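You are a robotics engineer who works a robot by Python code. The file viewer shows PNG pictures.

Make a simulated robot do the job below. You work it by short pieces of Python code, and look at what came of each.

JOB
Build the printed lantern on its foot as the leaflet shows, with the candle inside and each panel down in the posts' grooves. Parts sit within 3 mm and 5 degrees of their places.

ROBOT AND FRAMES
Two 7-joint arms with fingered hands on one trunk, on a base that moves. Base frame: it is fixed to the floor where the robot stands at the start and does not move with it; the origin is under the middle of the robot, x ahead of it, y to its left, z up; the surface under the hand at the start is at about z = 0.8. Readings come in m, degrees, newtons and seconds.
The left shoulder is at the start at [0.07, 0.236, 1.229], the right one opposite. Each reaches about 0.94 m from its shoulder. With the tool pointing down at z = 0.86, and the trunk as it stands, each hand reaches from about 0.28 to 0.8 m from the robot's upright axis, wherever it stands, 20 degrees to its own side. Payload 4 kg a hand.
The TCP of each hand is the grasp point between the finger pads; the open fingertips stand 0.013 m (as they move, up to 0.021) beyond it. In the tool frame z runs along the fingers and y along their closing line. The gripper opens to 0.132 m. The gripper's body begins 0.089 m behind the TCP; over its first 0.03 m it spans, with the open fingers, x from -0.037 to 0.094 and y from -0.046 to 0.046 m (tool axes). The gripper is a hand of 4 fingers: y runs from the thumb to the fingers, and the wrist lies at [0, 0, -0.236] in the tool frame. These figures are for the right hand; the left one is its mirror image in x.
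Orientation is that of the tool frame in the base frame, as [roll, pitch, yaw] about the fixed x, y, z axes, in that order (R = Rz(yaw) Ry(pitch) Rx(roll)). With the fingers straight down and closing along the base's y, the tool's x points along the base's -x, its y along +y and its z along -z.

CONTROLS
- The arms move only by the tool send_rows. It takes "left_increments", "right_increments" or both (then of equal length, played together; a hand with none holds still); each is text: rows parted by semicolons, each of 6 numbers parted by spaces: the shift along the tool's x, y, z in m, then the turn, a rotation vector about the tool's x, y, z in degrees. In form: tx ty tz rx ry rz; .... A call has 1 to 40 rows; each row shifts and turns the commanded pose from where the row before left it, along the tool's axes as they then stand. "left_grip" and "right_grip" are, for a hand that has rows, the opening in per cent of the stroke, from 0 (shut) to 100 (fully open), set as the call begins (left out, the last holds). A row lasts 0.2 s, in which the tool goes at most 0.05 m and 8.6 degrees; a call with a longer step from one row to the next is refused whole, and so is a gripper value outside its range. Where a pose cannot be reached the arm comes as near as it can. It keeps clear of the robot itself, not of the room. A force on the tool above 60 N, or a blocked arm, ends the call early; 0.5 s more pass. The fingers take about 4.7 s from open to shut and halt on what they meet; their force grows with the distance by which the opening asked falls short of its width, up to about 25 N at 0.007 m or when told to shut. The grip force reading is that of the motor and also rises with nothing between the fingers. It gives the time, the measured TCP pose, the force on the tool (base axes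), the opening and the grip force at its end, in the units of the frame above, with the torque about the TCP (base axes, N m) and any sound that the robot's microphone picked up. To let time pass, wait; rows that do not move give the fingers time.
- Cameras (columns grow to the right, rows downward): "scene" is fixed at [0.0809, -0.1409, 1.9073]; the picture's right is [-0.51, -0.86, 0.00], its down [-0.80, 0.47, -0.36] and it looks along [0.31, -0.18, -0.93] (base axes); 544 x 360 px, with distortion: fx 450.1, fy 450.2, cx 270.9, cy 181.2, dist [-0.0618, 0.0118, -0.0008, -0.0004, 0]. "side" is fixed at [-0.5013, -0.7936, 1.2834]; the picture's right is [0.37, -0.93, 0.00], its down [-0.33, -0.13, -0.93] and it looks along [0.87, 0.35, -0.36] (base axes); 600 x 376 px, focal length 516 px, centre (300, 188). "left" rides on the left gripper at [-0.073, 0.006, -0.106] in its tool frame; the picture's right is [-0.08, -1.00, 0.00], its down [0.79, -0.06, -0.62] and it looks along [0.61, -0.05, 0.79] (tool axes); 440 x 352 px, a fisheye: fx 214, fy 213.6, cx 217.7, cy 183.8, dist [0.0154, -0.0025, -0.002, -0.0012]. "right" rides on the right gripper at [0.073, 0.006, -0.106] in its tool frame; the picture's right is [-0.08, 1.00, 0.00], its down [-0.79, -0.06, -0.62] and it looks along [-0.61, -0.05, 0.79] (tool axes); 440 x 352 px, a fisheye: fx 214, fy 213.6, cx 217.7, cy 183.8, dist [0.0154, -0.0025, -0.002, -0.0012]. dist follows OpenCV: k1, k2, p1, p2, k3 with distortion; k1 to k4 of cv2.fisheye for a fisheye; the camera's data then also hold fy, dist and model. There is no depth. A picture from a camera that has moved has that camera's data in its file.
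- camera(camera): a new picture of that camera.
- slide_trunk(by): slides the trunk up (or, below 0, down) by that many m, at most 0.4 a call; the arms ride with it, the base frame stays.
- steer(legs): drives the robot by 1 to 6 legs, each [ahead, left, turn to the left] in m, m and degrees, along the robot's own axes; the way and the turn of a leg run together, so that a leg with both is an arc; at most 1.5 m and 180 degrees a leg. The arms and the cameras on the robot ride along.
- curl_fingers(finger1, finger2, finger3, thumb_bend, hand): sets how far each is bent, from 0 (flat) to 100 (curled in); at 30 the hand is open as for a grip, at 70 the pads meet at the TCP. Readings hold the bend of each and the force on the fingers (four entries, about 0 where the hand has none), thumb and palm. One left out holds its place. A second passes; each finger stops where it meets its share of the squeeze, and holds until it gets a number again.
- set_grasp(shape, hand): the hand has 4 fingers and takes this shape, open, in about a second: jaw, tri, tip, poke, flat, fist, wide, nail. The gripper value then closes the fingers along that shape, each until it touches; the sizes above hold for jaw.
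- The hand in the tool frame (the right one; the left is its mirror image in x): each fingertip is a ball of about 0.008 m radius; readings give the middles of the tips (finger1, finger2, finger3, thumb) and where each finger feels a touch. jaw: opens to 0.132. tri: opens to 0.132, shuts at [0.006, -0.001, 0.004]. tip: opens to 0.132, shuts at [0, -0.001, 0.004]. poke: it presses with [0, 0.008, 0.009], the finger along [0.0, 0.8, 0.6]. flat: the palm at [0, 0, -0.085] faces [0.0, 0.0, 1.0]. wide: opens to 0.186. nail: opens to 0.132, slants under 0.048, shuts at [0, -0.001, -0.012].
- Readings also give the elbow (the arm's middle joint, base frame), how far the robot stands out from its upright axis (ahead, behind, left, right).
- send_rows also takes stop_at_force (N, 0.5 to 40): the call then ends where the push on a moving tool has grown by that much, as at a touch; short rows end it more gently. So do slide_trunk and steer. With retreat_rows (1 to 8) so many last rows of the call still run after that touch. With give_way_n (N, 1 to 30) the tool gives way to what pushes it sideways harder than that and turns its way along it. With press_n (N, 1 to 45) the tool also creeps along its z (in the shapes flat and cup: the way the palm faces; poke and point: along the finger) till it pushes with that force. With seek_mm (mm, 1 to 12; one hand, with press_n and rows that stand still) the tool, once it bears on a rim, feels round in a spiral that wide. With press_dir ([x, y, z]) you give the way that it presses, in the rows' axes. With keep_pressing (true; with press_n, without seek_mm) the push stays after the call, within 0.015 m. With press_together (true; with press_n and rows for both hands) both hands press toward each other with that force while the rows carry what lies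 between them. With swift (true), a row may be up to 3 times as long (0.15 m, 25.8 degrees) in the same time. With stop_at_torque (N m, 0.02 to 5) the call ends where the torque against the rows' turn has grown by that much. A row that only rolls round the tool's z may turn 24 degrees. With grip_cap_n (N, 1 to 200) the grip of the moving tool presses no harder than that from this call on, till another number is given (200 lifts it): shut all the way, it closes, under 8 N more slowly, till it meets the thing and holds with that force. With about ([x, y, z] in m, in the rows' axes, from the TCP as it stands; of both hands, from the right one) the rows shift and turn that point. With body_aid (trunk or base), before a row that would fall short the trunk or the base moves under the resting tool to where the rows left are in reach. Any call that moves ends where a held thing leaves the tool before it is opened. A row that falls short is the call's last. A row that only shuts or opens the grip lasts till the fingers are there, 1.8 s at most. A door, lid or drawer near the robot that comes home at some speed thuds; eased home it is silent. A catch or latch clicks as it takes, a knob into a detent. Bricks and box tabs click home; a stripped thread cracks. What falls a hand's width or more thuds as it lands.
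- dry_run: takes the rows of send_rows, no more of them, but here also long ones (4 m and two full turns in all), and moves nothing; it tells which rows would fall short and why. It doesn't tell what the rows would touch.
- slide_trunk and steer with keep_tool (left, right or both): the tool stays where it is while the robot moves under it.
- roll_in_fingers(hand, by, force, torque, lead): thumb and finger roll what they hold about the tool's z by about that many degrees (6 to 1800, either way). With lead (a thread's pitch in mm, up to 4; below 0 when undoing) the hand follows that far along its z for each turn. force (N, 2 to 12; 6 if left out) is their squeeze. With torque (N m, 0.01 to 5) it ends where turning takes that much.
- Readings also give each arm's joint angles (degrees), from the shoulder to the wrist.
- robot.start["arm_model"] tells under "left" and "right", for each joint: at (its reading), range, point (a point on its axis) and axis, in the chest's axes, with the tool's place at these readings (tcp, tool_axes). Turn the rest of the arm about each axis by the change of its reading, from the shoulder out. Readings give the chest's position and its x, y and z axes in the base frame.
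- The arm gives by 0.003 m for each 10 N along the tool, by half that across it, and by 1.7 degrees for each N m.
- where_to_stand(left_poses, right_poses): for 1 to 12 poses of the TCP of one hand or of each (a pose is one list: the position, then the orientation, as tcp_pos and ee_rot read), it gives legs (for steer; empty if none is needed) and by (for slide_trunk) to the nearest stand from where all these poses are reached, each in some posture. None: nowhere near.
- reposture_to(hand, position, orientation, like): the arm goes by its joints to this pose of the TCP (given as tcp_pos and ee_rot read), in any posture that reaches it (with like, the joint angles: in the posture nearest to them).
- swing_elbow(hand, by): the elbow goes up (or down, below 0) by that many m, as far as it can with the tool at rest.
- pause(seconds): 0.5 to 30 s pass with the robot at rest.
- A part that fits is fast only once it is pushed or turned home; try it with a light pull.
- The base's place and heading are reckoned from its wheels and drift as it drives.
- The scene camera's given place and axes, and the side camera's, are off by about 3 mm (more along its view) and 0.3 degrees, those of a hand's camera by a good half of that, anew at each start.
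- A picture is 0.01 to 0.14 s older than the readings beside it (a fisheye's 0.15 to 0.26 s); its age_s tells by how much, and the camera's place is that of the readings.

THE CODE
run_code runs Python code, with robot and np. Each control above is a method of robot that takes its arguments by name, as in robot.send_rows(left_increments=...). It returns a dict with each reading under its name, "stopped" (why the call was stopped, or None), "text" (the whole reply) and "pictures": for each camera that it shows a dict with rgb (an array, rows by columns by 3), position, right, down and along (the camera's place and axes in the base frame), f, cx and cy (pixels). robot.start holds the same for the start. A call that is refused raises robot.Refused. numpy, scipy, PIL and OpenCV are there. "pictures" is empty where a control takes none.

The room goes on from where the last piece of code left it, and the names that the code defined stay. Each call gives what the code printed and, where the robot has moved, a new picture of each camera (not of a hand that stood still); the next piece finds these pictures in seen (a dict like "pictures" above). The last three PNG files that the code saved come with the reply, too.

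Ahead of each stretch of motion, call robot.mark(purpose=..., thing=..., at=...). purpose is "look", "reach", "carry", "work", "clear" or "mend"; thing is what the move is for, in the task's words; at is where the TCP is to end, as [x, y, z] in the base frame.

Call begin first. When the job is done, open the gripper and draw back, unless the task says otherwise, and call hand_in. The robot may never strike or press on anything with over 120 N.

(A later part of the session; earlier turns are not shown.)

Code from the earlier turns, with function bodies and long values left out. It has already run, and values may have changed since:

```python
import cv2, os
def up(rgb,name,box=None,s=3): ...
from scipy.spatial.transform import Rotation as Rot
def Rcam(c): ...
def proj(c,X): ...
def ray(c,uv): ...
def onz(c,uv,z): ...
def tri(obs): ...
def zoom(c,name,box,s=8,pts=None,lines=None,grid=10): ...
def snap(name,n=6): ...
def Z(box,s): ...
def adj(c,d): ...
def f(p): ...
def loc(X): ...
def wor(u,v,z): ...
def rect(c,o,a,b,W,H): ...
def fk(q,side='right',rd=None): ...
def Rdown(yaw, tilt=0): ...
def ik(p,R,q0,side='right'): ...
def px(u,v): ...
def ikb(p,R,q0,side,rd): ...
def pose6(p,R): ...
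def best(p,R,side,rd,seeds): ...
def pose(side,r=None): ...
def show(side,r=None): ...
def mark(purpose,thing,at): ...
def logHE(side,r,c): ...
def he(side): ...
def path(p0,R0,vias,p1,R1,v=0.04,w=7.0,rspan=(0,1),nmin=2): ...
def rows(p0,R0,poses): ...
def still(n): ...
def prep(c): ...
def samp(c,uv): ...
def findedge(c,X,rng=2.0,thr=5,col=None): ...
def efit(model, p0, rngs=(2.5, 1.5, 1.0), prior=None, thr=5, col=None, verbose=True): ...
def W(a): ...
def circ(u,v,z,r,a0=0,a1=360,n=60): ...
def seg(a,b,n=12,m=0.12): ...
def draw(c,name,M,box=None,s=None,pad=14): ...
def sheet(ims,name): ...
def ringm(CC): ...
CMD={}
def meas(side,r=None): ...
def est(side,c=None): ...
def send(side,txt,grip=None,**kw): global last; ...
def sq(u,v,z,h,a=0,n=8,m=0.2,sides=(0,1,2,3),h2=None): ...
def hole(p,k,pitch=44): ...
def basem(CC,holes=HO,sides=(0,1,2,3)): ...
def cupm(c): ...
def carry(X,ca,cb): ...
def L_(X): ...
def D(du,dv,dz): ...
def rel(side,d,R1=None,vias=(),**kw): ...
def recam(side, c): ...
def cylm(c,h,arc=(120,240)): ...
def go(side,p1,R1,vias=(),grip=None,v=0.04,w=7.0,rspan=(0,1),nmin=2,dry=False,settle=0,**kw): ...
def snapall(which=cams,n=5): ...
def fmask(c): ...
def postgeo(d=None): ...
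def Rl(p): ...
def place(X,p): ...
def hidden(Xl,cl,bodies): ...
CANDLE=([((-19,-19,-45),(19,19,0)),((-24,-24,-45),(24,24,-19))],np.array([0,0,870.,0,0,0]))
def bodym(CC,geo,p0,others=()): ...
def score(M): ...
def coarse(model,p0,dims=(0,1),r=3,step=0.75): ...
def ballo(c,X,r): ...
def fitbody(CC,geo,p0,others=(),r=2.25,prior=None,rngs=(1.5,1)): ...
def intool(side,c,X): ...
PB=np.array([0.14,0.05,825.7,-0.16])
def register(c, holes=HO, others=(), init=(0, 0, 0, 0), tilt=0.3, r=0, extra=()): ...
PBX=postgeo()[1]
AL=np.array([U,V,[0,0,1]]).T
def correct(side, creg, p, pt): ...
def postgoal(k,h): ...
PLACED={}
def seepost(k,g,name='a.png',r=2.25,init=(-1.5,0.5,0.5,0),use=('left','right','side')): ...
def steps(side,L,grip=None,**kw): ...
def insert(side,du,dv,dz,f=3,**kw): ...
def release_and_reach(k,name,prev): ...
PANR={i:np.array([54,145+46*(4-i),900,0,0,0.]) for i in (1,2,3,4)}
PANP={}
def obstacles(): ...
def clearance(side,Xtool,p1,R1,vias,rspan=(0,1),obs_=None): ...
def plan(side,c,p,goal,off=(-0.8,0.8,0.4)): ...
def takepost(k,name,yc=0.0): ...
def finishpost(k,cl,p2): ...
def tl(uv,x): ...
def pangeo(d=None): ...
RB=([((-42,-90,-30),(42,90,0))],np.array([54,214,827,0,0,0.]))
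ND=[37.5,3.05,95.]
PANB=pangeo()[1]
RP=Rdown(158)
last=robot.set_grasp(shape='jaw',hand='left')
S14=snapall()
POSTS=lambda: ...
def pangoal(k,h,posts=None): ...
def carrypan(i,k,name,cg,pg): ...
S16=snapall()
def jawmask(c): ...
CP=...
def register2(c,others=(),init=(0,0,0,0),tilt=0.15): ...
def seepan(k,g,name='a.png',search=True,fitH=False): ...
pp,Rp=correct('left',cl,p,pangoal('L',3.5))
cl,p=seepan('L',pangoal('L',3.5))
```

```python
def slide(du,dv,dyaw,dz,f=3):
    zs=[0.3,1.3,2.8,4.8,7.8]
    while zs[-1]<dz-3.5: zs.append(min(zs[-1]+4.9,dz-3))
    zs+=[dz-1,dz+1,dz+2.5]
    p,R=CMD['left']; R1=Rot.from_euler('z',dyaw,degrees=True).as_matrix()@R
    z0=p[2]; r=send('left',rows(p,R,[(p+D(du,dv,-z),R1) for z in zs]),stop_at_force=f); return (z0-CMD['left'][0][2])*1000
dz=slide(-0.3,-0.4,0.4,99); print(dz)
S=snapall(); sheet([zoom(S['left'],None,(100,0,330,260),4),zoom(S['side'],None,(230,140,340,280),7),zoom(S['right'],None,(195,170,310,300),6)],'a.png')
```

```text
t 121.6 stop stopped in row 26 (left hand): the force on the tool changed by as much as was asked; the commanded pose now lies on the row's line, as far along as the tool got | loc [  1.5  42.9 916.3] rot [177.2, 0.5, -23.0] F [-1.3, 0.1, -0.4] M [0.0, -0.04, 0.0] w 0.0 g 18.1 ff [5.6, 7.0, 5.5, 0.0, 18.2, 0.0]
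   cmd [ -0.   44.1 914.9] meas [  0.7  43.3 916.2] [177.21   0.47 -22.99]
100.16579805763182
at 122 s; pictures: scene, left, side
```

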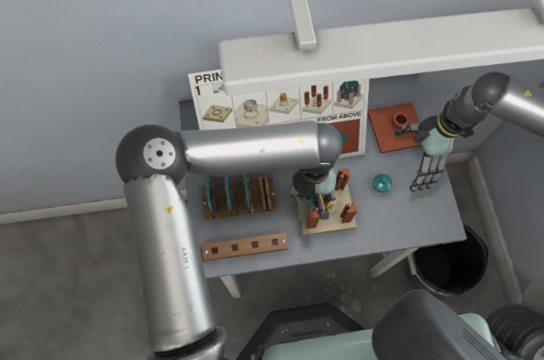

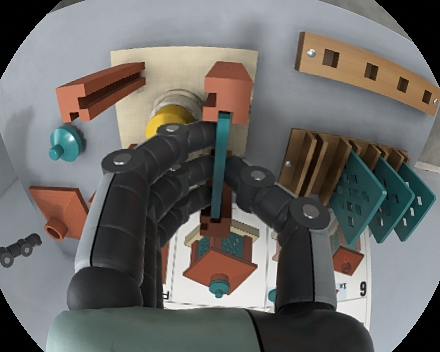

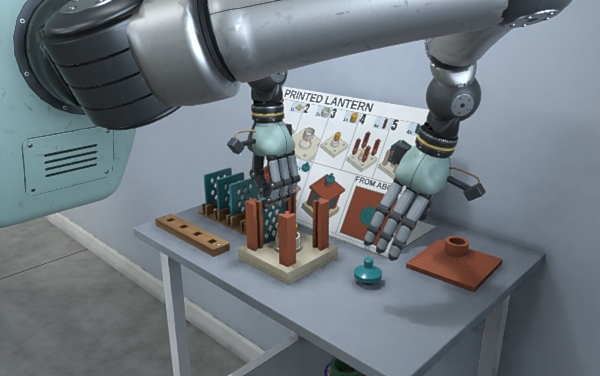

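```python
zoom(S['left'],'b.png',(150,40,290,250),4)
PANP['L']=pangoal('L',-96)
def nextpanel(i,name,prev):
    p0=L_(CMD['left'][0]); t=PANR[i]+[-1.2,1.2,0,0,0,0]
    mark('clear',prev,W([p0[0],p0[1],950]))
    send('left',still(1),grip=15)
    mark('reach',name,W([t[0],t[1],896]))
    go('left',W([t[0],t[1],920]),RP,vias=[W([p0[0],p0[1],935]),W([p0[0],p0[1],968]),W([t[0],t[1],968])],rspan=(0.17,0.95),w=8.4,settle=2,v=0.035)
    S=snapall(); c=S['left']; oth=[(PANB,PANR[j]) for j in PANR if j!=i]+[RB]
    m=bodym([c],pangeo,t,oth); g=coarse(m,t+[0,0,.5,0,0,0],dims=(1,),r=4,step=.5)
    p,m=fitbody([c],pangeo,g,others=oth,r=0,prior=[.6,9,.1,9,9,.02])
    q=intool('left',c,place(np.array([0,0,-9.5]),p)); print('in tool',q); assert abs(q[0])<3.5 and abs(q[1])<4
    pc,R=CMD['left']; go('left',pc+R@(q-[-.3,0.1,4.5])/1000,RP,v=0.01)
    r=send('left',still(2),grip=0,grip_cap_n=18); print(r['left_fingertips'],r['left_mean force'])
    cg=snapall(['left'])['left']; g=coarse(m,p,dims=(1,),r=2,step=.5)
    pg,m=fitbody([cg],pangeo,g,others=oth,r=0,prior=[1,9,.1,9,9,.02]); print('in tool',intool('left',cg,place(np.array([0,0,-9.5]),pg)))
    sheet([draw(cg,None,m(pg),pad=40,s=4),zoom(S['side'],None,(230,170,340,280),7)],'a.png')
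    return S,cg,pg
S17,cg,pg=nextpanel(3,'second panel','first panel')
```

```text
t 123.0 stop None | loc [  1.6  42.8 916.4] rot [177.2, 0.5, -23.0] F [-0.9, 0.6, -0.1] M [0.01, -0.04, 0.02] w 0.0195 g 0.1 ff [0.1, 0.1, 0.0, 0.1, 0.0, 0.1]
   cmd [  0.7  43.3 916.2] meas [  0.8  43.2 916.3] [177.21   0.47 -22.99]
t 125.3 stop None | loc [ 51.9 190.7 919.2] rot [-180.0, -0.1, -22.1] F [0.3, -0.2, -1.0] M [0.02, 0.01, -0.02] w 0.0196 g 0.1 ff [0.1, 0.1, 0.0, 0.0, 0.1, 0.0]
   cmd [ 53.8 192.6 920. ] meas [ 53.3 191.5 919.4] [-180.     -0.09  -22.1 ]
fit [ 53.92 192.49 900.63   0.26   0.03   0.  ] +- [0.23 0.05 0.12 0.08 0.1  0.02] n 89 med 0.18
in tool [-0.7603 -0.1468 28.4544]
t 126.6 stop None | loc [ 53.  193.3 895.3] rot [179.9, 0.0, -22.0] F [0.6, 0.3, 0.4] M [-0.02, -0.01, 0.0] w 0.0196 g 0.0 ff [0.0, 0.1, 0.0, 0.0, 0.0, 0.1]
   cmd [ 53.2 192.5 895.8] meas [ 53.  193.5 895.5] [179.9    0.04 -22.01]
t 128.0 stop None | loc [ 53.3 191.6 894.9] rot [179.9, -0.1, -22.1] F [-0.4, 0.0, -0.3] M [-0.02, -0.01, 0.0] w 0.0026 g 18.4 ff [4.7, 5.6, 5.0, 0.1, 14.8, 0.1]
   cmd [ 53.1 192.8 895.7] meas [ 53.1 192.4 894.8] [179.9   -0.09 -22.05]
[[-0.0233, 0.0076, 0.0054], [0.0002, 0.0067, 0.0048], [0.0233, 0.0068, 0.005], [-0.0001, -0.0113, 0.0025]] [0.02, 0.05, 0.01]
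fit [ 53.62 192.87 900.71   0.45  -0.31  -0.  ] +- [0.13 0.06 0.16 0.09 0.17 0.02] n 52 med 0.235
in tool [0.666  0.4578 3.5685]
at 128 s; pictures: scene, left, side, b.png, a.png
```

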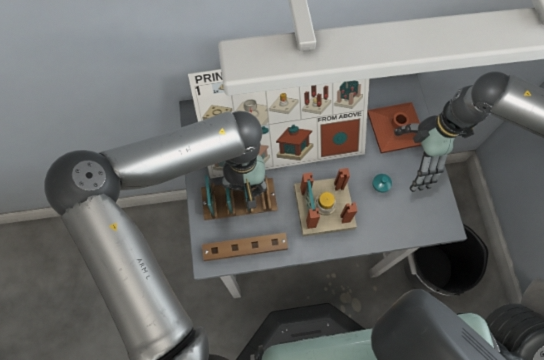

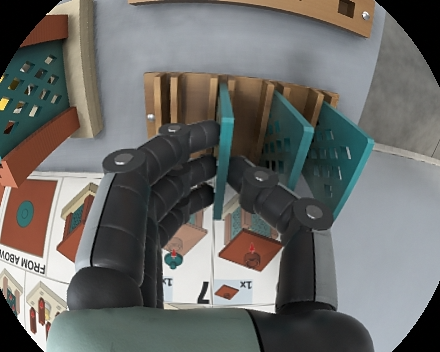

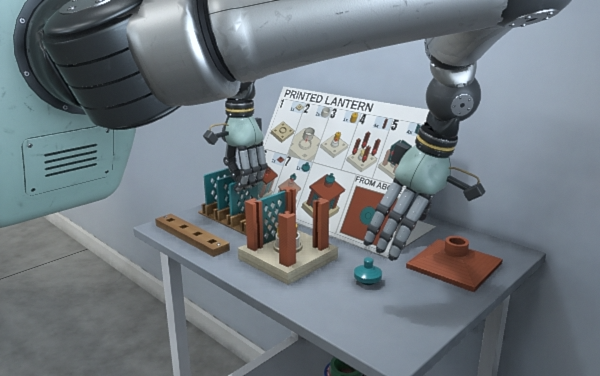

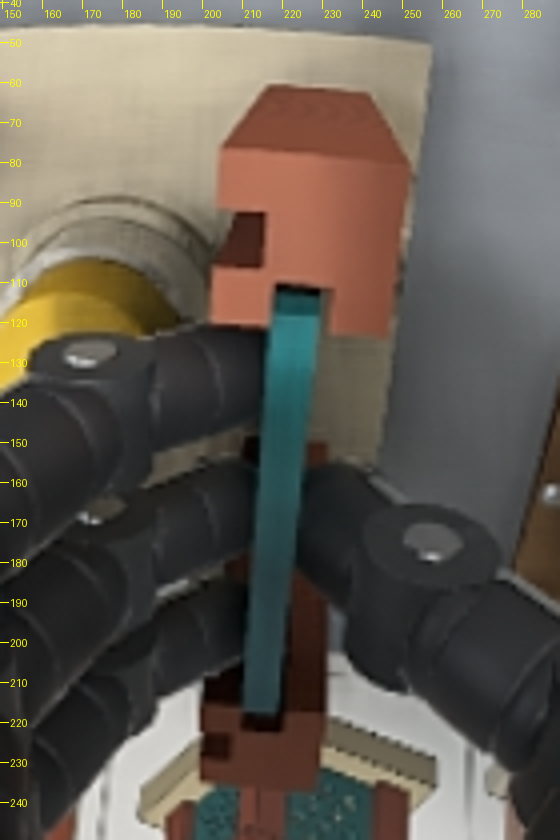

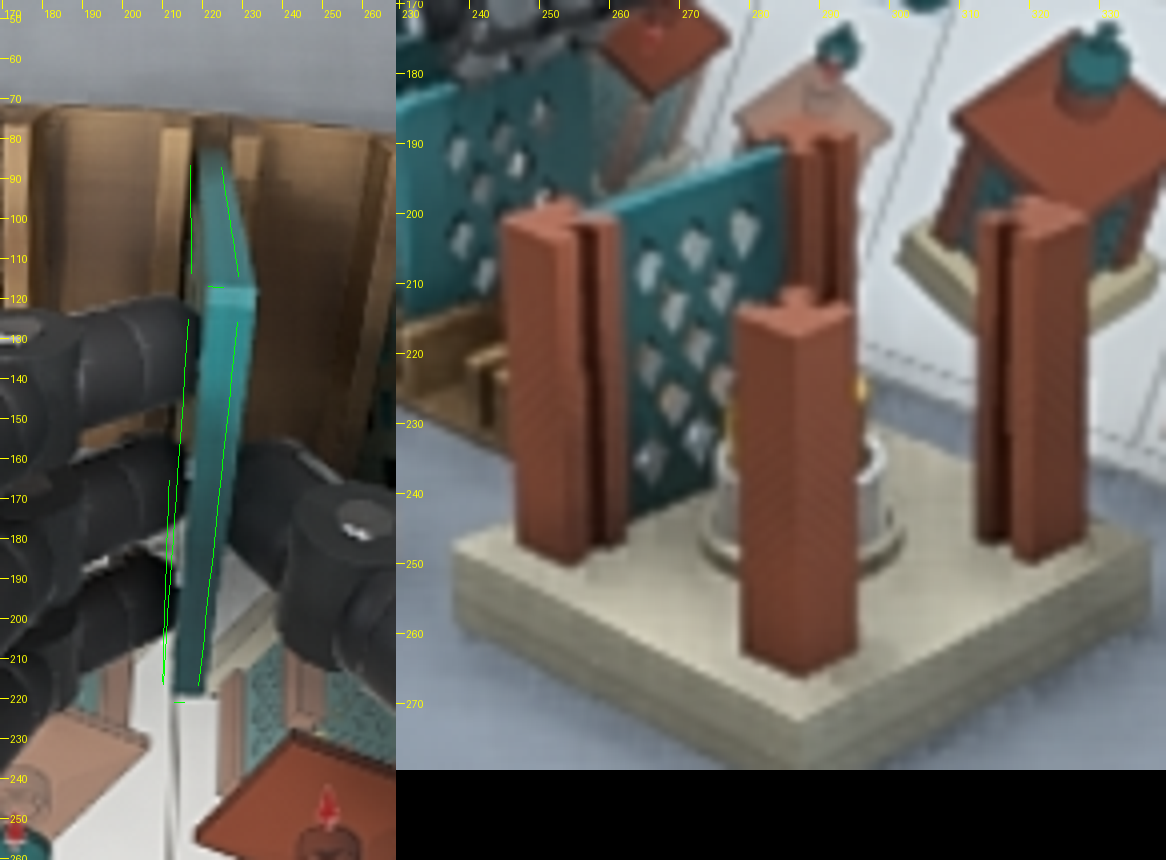

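```python
def refitheld(cg,pg,i):
    oth=[(PANB,PANR[j]) for j in PANR if j!=i]+[RB]
    m=bodym([cg],pangeo,pg,oth); g=coarse(m,pg,dims=(1,4),r=2.5,step=.5)
    pg,m=fitbody([cg],pangeo,g,others=oth,r=0,prior=[.5,9,.1,9,9,.02]); print('in tool',intool('left',cg,place(np.array([0,0,-9.5]),pg))); return pg
pg=refitheld(cg,pg,3)
print(pangoal('F',10))
carrypan(3,'F','second panel',cg,pg)
cl,p=seepan('F',pangoal('F',10))
```

```text
fit [ 53.39 194.65 900.65   0.47  -0.21  -0.  ] +- [0.12 0.05 0.13 0.08 0.11 0.02] n 92 med 0.341
in tool [ 0.4414 -1.3349  3.6242]
[  44.3737   -0.4093 1026.7     -90.9424    0.        0.    ]
(np.float64(9.1), array([  42.,    1., 1022.]), array([ 45.,  44., 921.]))
19 rows: every row is in reach
t 132.3 stop None | loc [  41.6   -0.1 1021.4] rot [-179.9, -0.2, -113.3] F [-0.8, 0.2, -1.1] M [-0.03, 0.01, 0.01] w 0.0025 g 18.3 ff [5.2, 5.5, 5.3, 0.1, 15.7, 0.0]
   cmd [  41.7    0.8 1021.6] meas [  42.7    0.4 1022.1] [-179.9    -0.22 -113.28]
elbow [-102.3063  251.5516 1426.8   ]
fit [  0.15   1.36 827.17   0.08  -0.01   0.  ] +- [0.11 0.11 0.46 0.13 0.1  0.1 ] n 67 med 0.158
fit [  0.13   1.11 826.92   0.03   0.01   0.05] +- [0.06 0.06 0.18 0.04 0.05 0.05] n 387 med 0.142
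fit [  44.24   -1.41 1027.13  -91.31    0.32   -3.27] +- [0.04 0.21 0.16 0.08 0.24 0.07] n 195 med 0.224
corner -1 [ 5.51 -0.47 10.84]
corner 1 [ 5.06 -0.45 10.34]
at 132 s; pictures: scene, left, side, a.png
```

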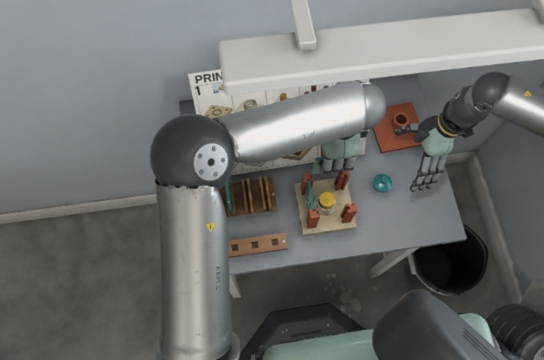

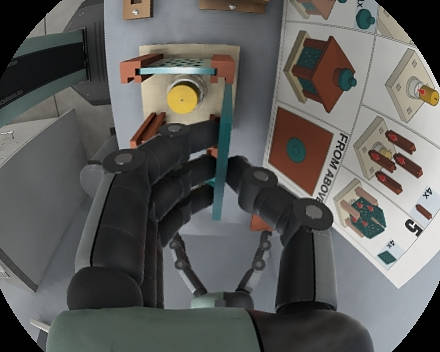

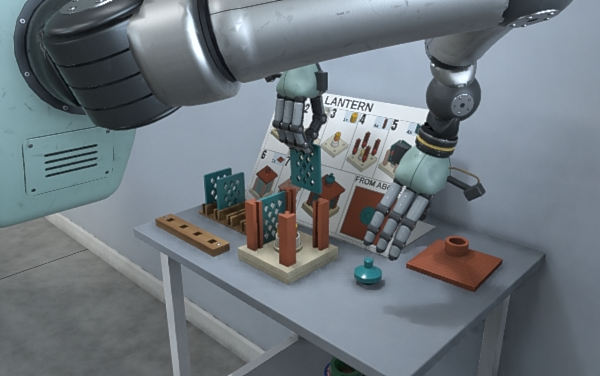

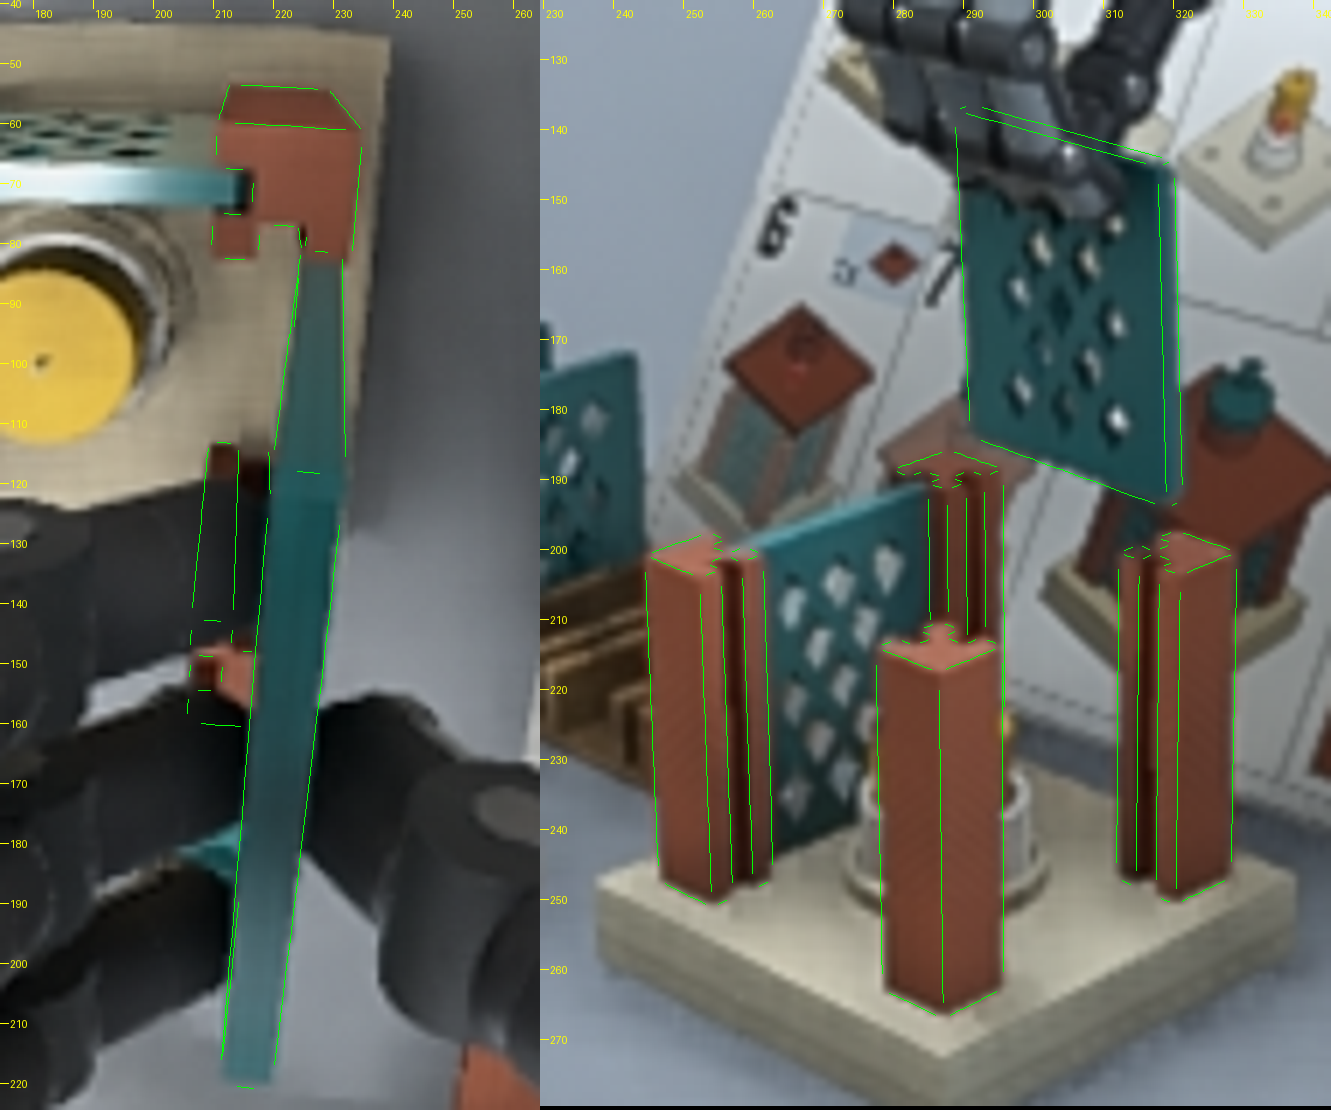

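```python
pp,Rp=correct('left',cl,p,pangoal('F',3.5))
r=go('left',pp,Rp,v=0.006,settle=2)
cl,p=seepan('F',pangoal('F',3.5))
```

```text
t 133.2 stop None | loc [  41.6    0.7 1015.7] rot [176.9, -0.5, -113.0] F [-0.8, -0.8, -1.2] M [0.0, 0.01, 0.03] w 0.0025 g 17.5 ff [5.3, 5.4, 5.2, 0.0, 15.9, 0.0]
   cmd [  41.9    1.6 1014.9] meas [  41.9    0.6 1015.6] [ 176.92   -0.55 -113.02]
fit [ -0.94   0.28 826.78  -0.49   0.01   0.01] +- [0.1  0.11 0.43 0.11 0.1  0.1 ] n 68 med 0.156
fit [ -0.76   0.09 826.97  -0.2    0.12  -0.01] +- [0.06 0.06 0.17 0.03 0.05 0.05] n 395 med 0.149
fit [  43.94   -0.68 1020.18  -90.93   -0.53   -0.14] +- [0.04 0.22 0.16 0.08 0.19 0.07] n 180 med 0.181
corner -1 [-0.2  -1.15  3.16]
corner 1 [-0.19 -1.15  3.81]
at 133 s; pictures: scene, left, side, a.png
```

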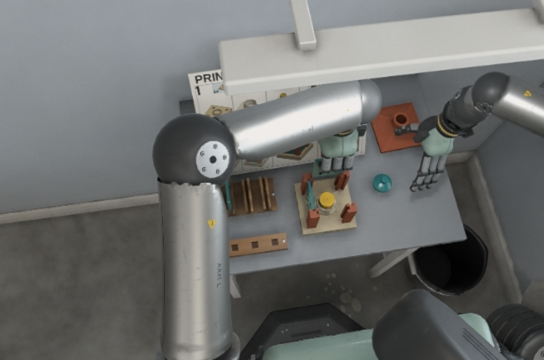

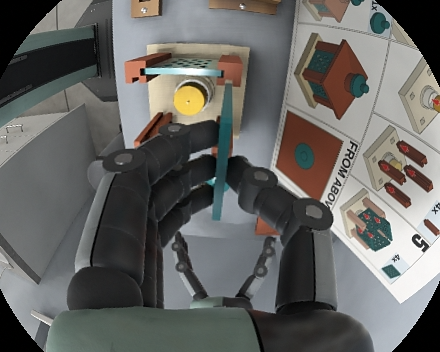

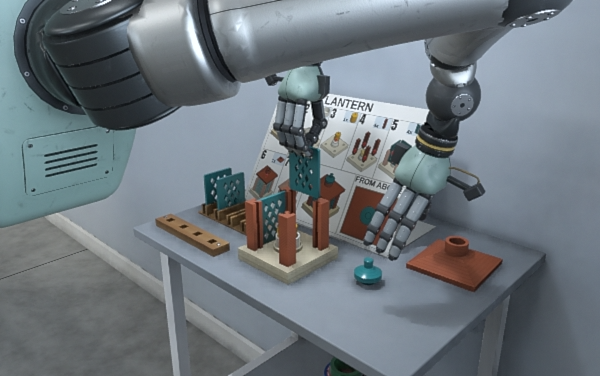

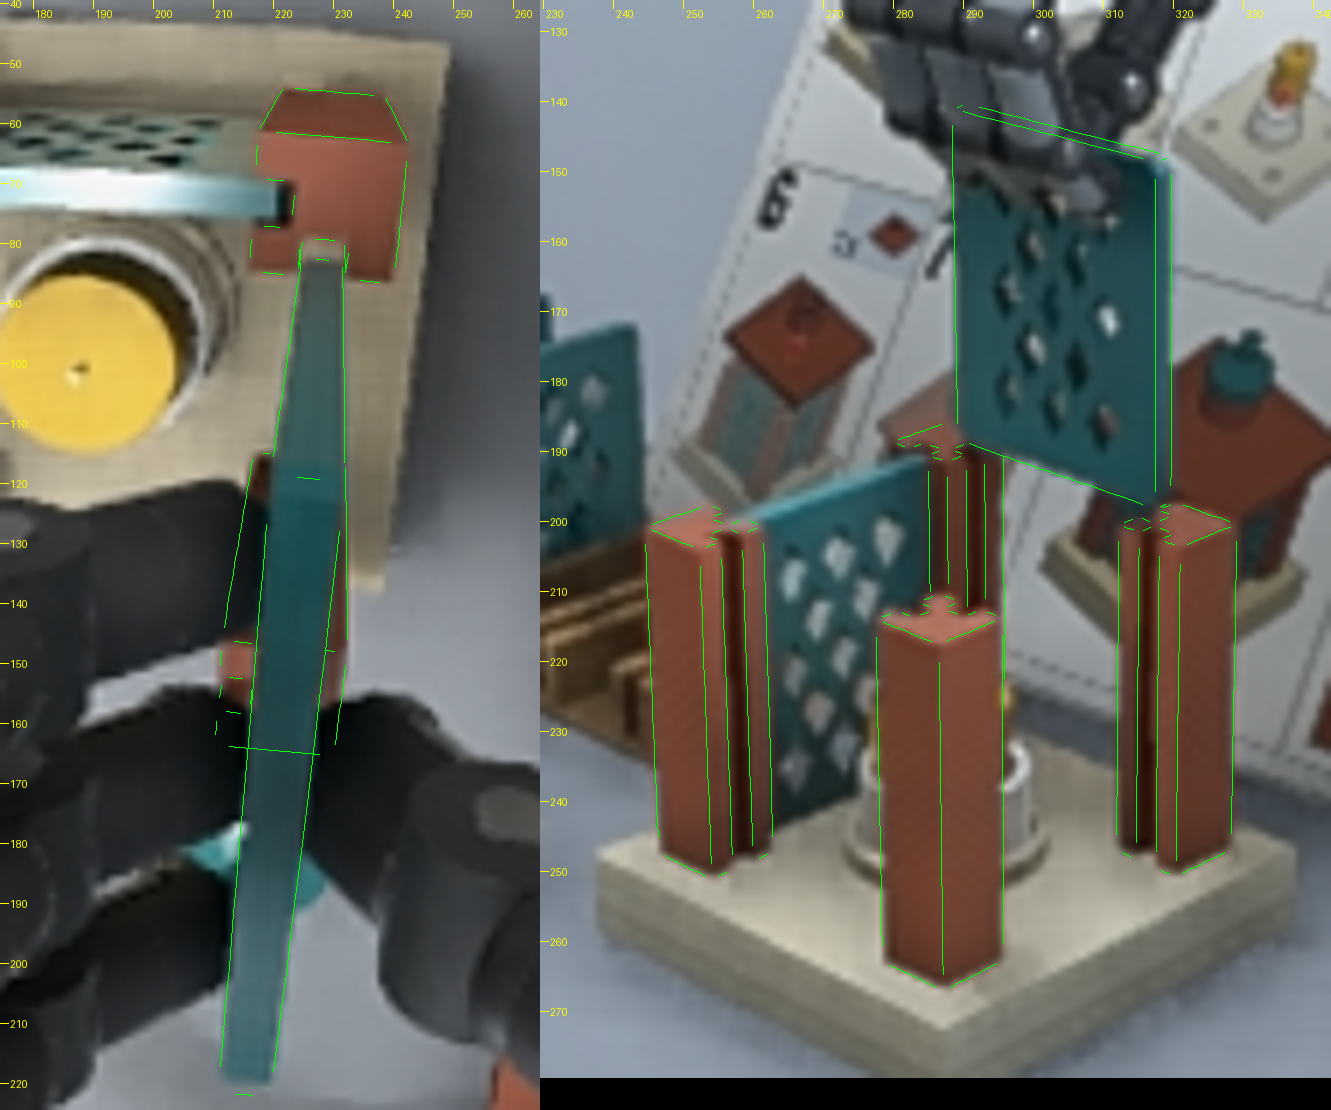

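```python
dz=slide(0.2,0.8,0.0,99.8); print(dz)
S=snapall(['left','side'],3); sheet([zoom(S['left'],None,(150,40,290,250),4),zoom(S['side'],None,(230,160,340,280),7)],'a.png')
```

```text
t 139.2 stop stopped in row 27 (left hand): the force on the tool changed by as much as was asked; the commanded pose now lies on the row's line, as far along as the tool got | loc [ 42.9   3.  915.8] rot [176.9, -0.5, -113.0] F [-1.1, 0.1, 0.3] M [0.02, -0.01, 0.03] w 0.0019 g 18.4 ff [5.5, 5.5, 5.2, 0.0, 15.8, 0.1]
   cmd [ 42.1   2.1 912.9] meas [ 43.3   2.5 915.5] [ 176.94   -0.54 -113.03]
99.61206304198068
at 139 s; pictures: scene, left, side, a.png
```

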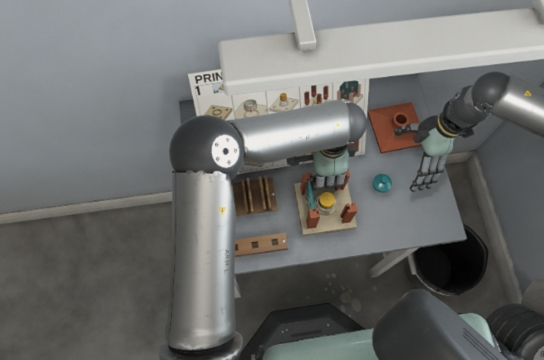

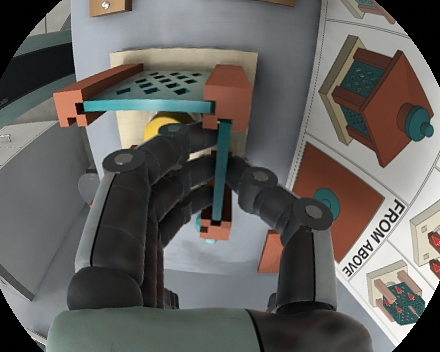

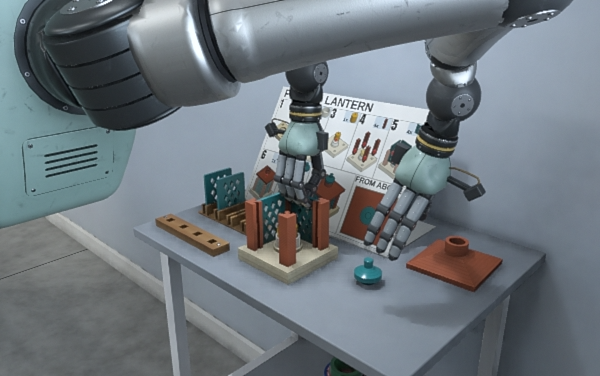

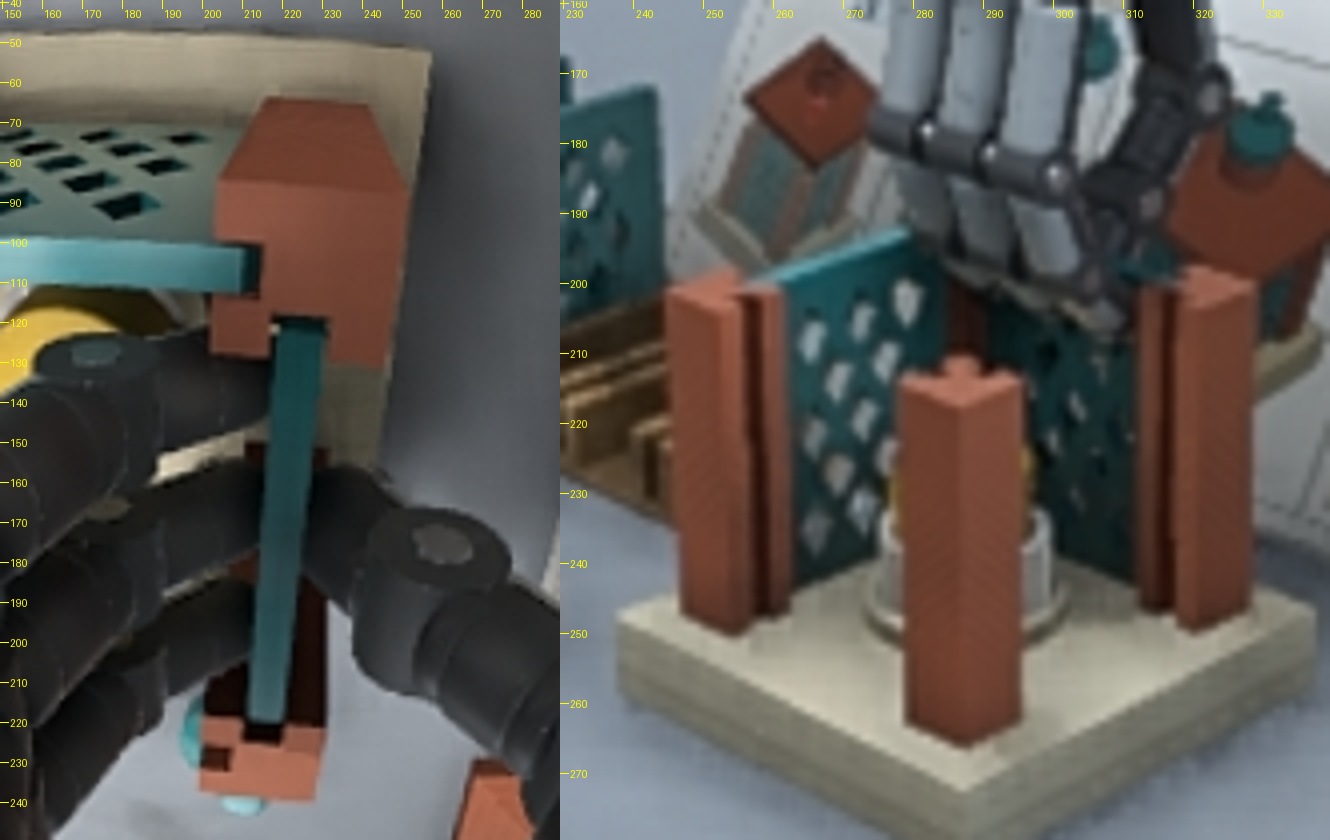

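```python
PANP['F']=pangoal('F',-96)
S18,cg,pg=nextpanel(2,'third panel','second panel')
pg=refitheld(cg,pg,2)
assert last['left_finger forces'][4]>8 and min(last['left_finger forces'][:3])>2
def refitposts(S):
    CP=[register(S['right'],[],others=POSTS()+[(PANB,x) for x in PANP.values()],init=(-.5,.8,0,0)),S['side'],S['scene']]
    for k in PLACED:
        oth=[(PBX,PLACED[j]) for j in PLACED if j!=k]+[CANDLE]+[(PANB,x) for x in PANP.values()]
        print(k,np.round(PLACED[k][:4],2),end=' '); fitbody(CP,postgeo,PLACED[k],others=oth,r=0,rngs=(1.2,.8),prior=[9,9,.05,9,.01,.01])
refitposts(S18)
pg[4]=2.7
carrypan(2,'N','third panel',cg,pg)
cl,p=seepan('N',pangoal('N',10),name='b.png')
```

```text
t 140.6 stop None | loc [ 43.2   2.1 914.6] rot [176.9, -0.5, -113.0] F [-0.1, 0.7, 0.3] M [-0.01, 0.0, -0.03] w 0.0218 g 0.1 ff [0.1, 0.1, 0.0, 0.0, 0.0, 0.1]
   cmd [ 43.3   2.5 915.5] meas [ 43.1   2.6 915.3] [ 176.92   -0.52 -113.  ]
t 144.3 stop None | loc [ 52.3 238.2 921.4] rot [180.0, 0.3, -21.8] F [0.0, -0.2, -0.2] M [0.01, 0.01, 0.0] w 0.0209 g 0.0 ff [0.0, 0.0, 0.1, 0.0, 0.0, 0.0]
   cmd [ 53.6 238.3 920. ] meas [ 52.4 239.3 920.9] [180.     0.29 -21.8 ]
fit [ 54.05 238.84 900.59   0.32  -0.04   0.  ] +- [0.3  0.05 0.1  0.09 0.12 0.02] n 93 med 0.265
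in tool [ 1.5712  1.6115 29.2881]
t 145.5 stop None | loc [ 54.1 237.3 895.7] rot [180.0, 0.3, -21.9] F [0.6, 0.3, 0.3] M [-0.01, 0.02, 0.01] w 0.0209 g 0.0 ff [0.1, 0.1, 0.0, 0.0, 0.0, 0.0]
   cmd [ 55.  237.1 895.5] meas [ 54.  238.  895.5] [179.99   0.29 -21.88]
t 147.4 stop None | loc [ 54.1 237.2 895.6] rot [180.0, 0.3, -21.9] F [0.1, -0.6, 0.2] M [-0.01, -0.05, 0.0] w 0.0027 g 17.6 ff [5.8, 4.5, 6.1, 0.1, 16.0, 0.1]
   cmd [ 54.7 237.4 895.5] meas [ 54.  237.9 895.4] [179.96   0.27 -21.89]
[[-0.0225, 0.0069, 0.0051], [-0.0002, 0.0071, 0.0055], [0.0233, 0.0067, 0.0056], [-0.0004, -0.0106, 0.0032]] [-0.05, -0.19, 0.39]
fit [ 54.81 239.19 900.6    0.42  -0.63   0.  ] +- [0.27 0.08 0.1  0.1  0.18 0.02] n 47 med 0.274
in tool [ 0.8702 -0.3964  4.0591]
fit [ 54.21 240.33 900.62   0.33   0.35   0.  ] +- [0.5  0.05 0.1  0.1  0.13 0.02] n 91 med 0.317
in tool [ 0.2676 -1.6989  4.0373]
fit [ -1.53   1.91 824.57   0.05   0.01  -0.  ] +- [0.16 0.67 0.44 0.18 0.1  0.1 ] n 50 med 0.112
TL [ 44.98  43.52 921.47 179.81] fit [ 45.12  43.36 921.49 180.57  -0.    -0.  ] +- [0.08 0.11 0.06 0.4  0.01 0.01] n 271 med 0.226
TR [ 43.65 -44.34 921.54  89.07] fit [ 43.99 -44.06 921.57  89.26   0.    -0.  ] +- [0.06 0.08 0.05 0.33 0.01 0.01] n 404 med 0.167
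BR [-43.51 -42.96 921.55   0.39] fit [-43.71 -43.02 921.69   1.5    0.    -0.01] +- [0.06 0.08 0.07 0.37 0.01 0.01] n 397 med 0.194
BL [-44.14  44.7  921.66 -90.29] fit [-44.2   44.47 921.67 -90.13  -0.    -0.01] +- [0.07 0.07 0.05 0.37 0.01 0.01] n 401 med 0.192
(np.float64(9.4), array([ -47.,    2., 1022.]), array([-44., -43., 922.]))
18 rows: every row is in reach
t 151.6 stop None | loc [ -47.7    1.4 1023.5] rot [177.2, 0.4, -111.9] F [0.5, 0.4, -0.5] M [0.0, -0.03, 0.02] w 0.0026 g 17.8 ff [5.8, 4.4, 5.7, 0.1, 16.0, 0.0]
   cmd [ -47.1    1.8 1022.1] meas [ -47.4    0.8 1022.6] [ 177.14    0.42 -111.88]
elbow [-103.781   275.2228 1430.2   ]
fit [ -0.96   0.08 826.    -0.12   0.03  -0.01] +- [0.14 0.12 0.48 0.14 0.11 0.1 ] n 63 med 0.177
fit [ -0.82  -0.04 825.73   0.1    0.1    0.04] +- [0.07 0.06 0.13 0.03 0.05 0.05] n 475 med 0.149
fit [ -44.96    1.43 1026.24  -89.96   -0.5    -0.04] +- [0.04 0.12 0.14 0.09 0.13 0.07] n 184 med 0.216
corner -1 [-0.73 -0.27  9.23]
corner 1 [-1.3  -0.27  9.85]
at 152 s; pictures: scene, left, side, a.png, b.png
```

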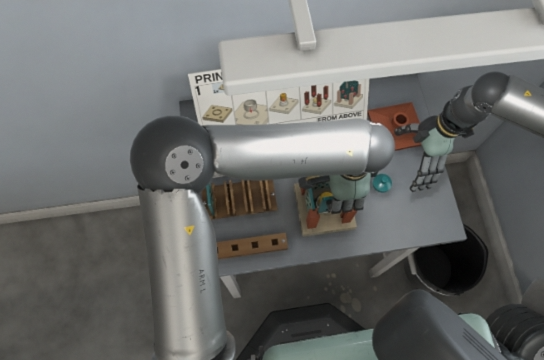

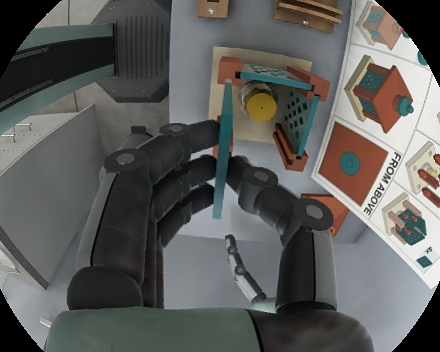

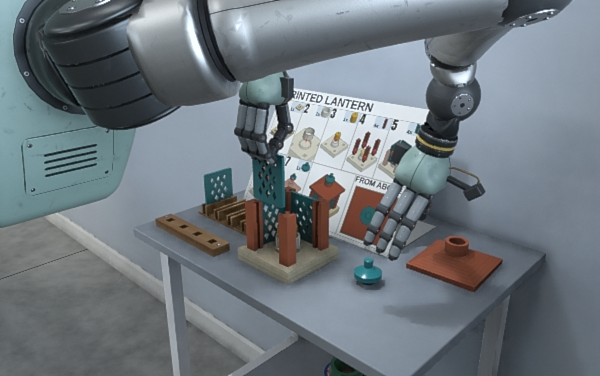

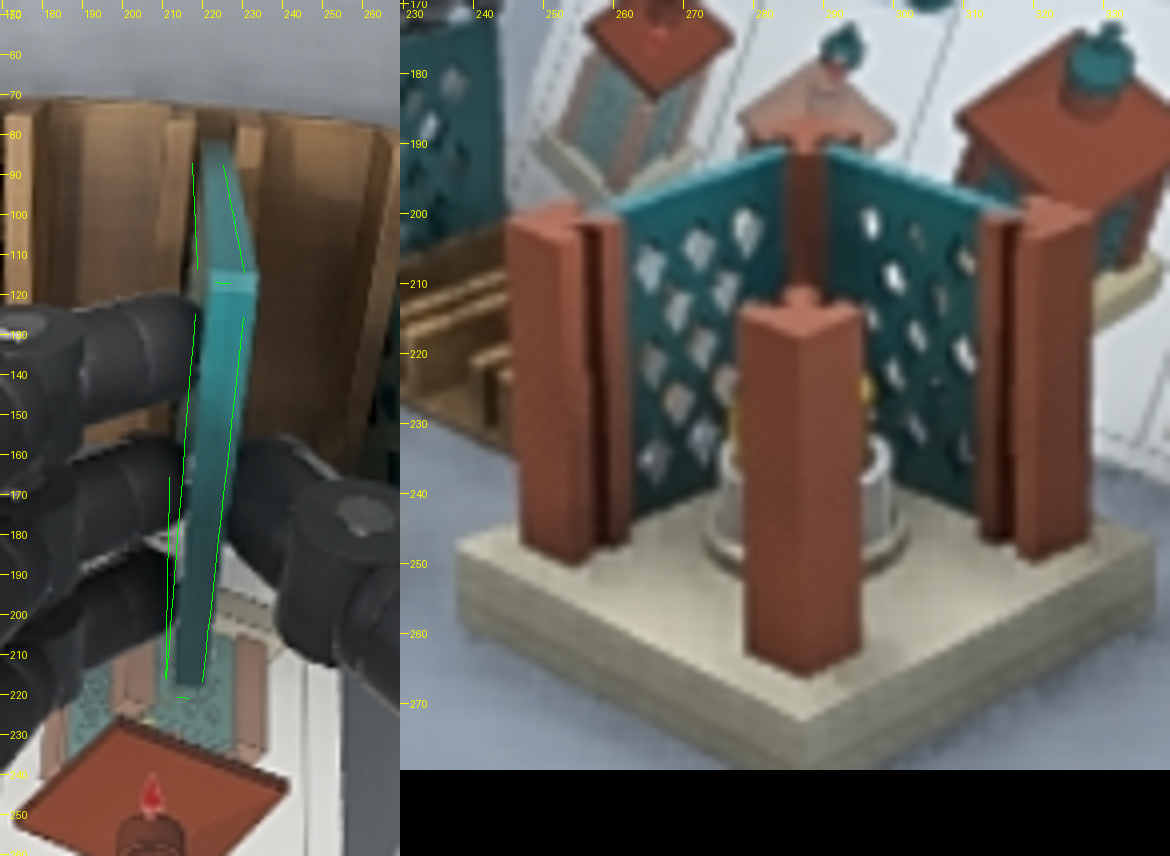

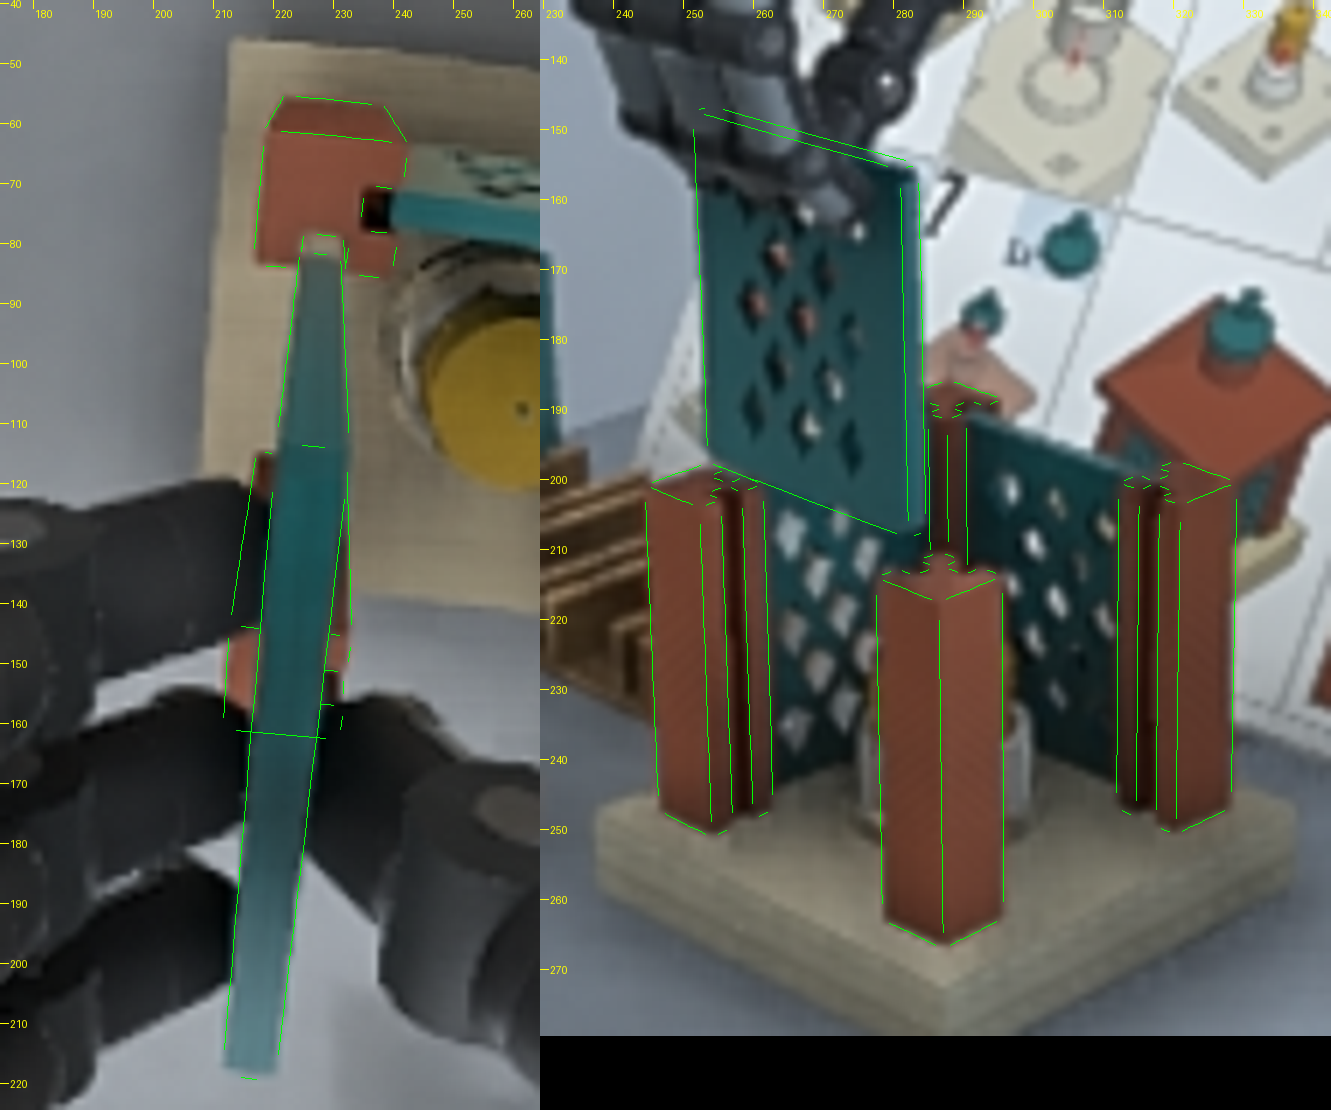

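```python
def finishpan(k,cl,p):
    pp,Rp=correct('left',cl,p,pangoal(k,3.5))
    go('left',pp,Rp,v=0.006,settle=2)
    cl,p=seepan(k,pangoal(k,3.5),name='b.png'); G=pangoal(k,0); e=np.array([0,0,-ND[2]])
    o=place(e,p)-place(e,G); dy=G[3]-p[3]; print(o,dy)
    assert np.abs(o[:2]).max()<1.6 and abs(dy)<1
    g=(0.7,1.0) if k in 'LR' else (1.0,0.7)
    dz=slide(-o[0]*g[0],-o[1]*g[1],dy*0.8,96.3+o[2]); print('slid',dz)
    S=snapall(['left','side'],3); sheet([zoom(S['left'],None,(150,40,290,250),4),zoom(S['side'],None,(230,160,340,280),7)],'a.png')
p[4]=-0.3
finishpan('N',cl,p)
```

```text
t 152.5 stop None | loc [ -46.8    1.3 1016.9] rot [177.1, 0.5, -111.3] F [0.8, -0.1, 0.0] M [0.01, 0.0, 0.0] w 0.0026 g 18.2 ff [5.7, 4.5, 5.9, 0.0, 15.9, 0.0]
   cmd [ -46.1    0.9 1016.3] meas [ -46.5    1.1 1016.8] [ 177.15    0.51 -111.3 ]
fit [  0.13   0.52 827.08  -0.23   0.01  -0.01] +- [0.13 0.11 0.49 0.14 0.1  0.1 ] n 60 med 0.145
fit [  0.26   0.41 827.11   0.06   0.12  -0.05] +- [0.07 0.06 0.12 0.03 0.04 0.05] n 472 med 0.143
fit [ -44.76   -0.11 1020.44  -89.29    0.33   -0.16] +- [0.04 0.25 0.15 0.09 0.24 0.07] n 182 med 0.213
corner -1 [-0.74 -0.44  3.94]
corner 1 [-0.48 -0.44  3.54]
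[-0.6128 -0.4371  3.7414] -0.20738178608996805
t 158.6 stop stopped in row 27 (left hand): the force on the tool changed by as much as was asked; the commanded pose now lies on the row's line, as far along as the tool got | loc [-45.4   0.9 915.8] rot [177.1, 0.5, -111.3] F [0.1, 0.1, 0.2] M [0.01, 0.03, -0.01] w 0.0025 g 18.0 ff [6.2, 4.4, 6.5, 0.0, 17.2, 0.0]
   cmd [-45.7   1.3 914. ] meas [-45.9   1.  915.7] [ 177.1     0.53 -111.29]
slid 100.77548190194297
at 159 s; pictures: scene, left, side, b.png, a.png
```

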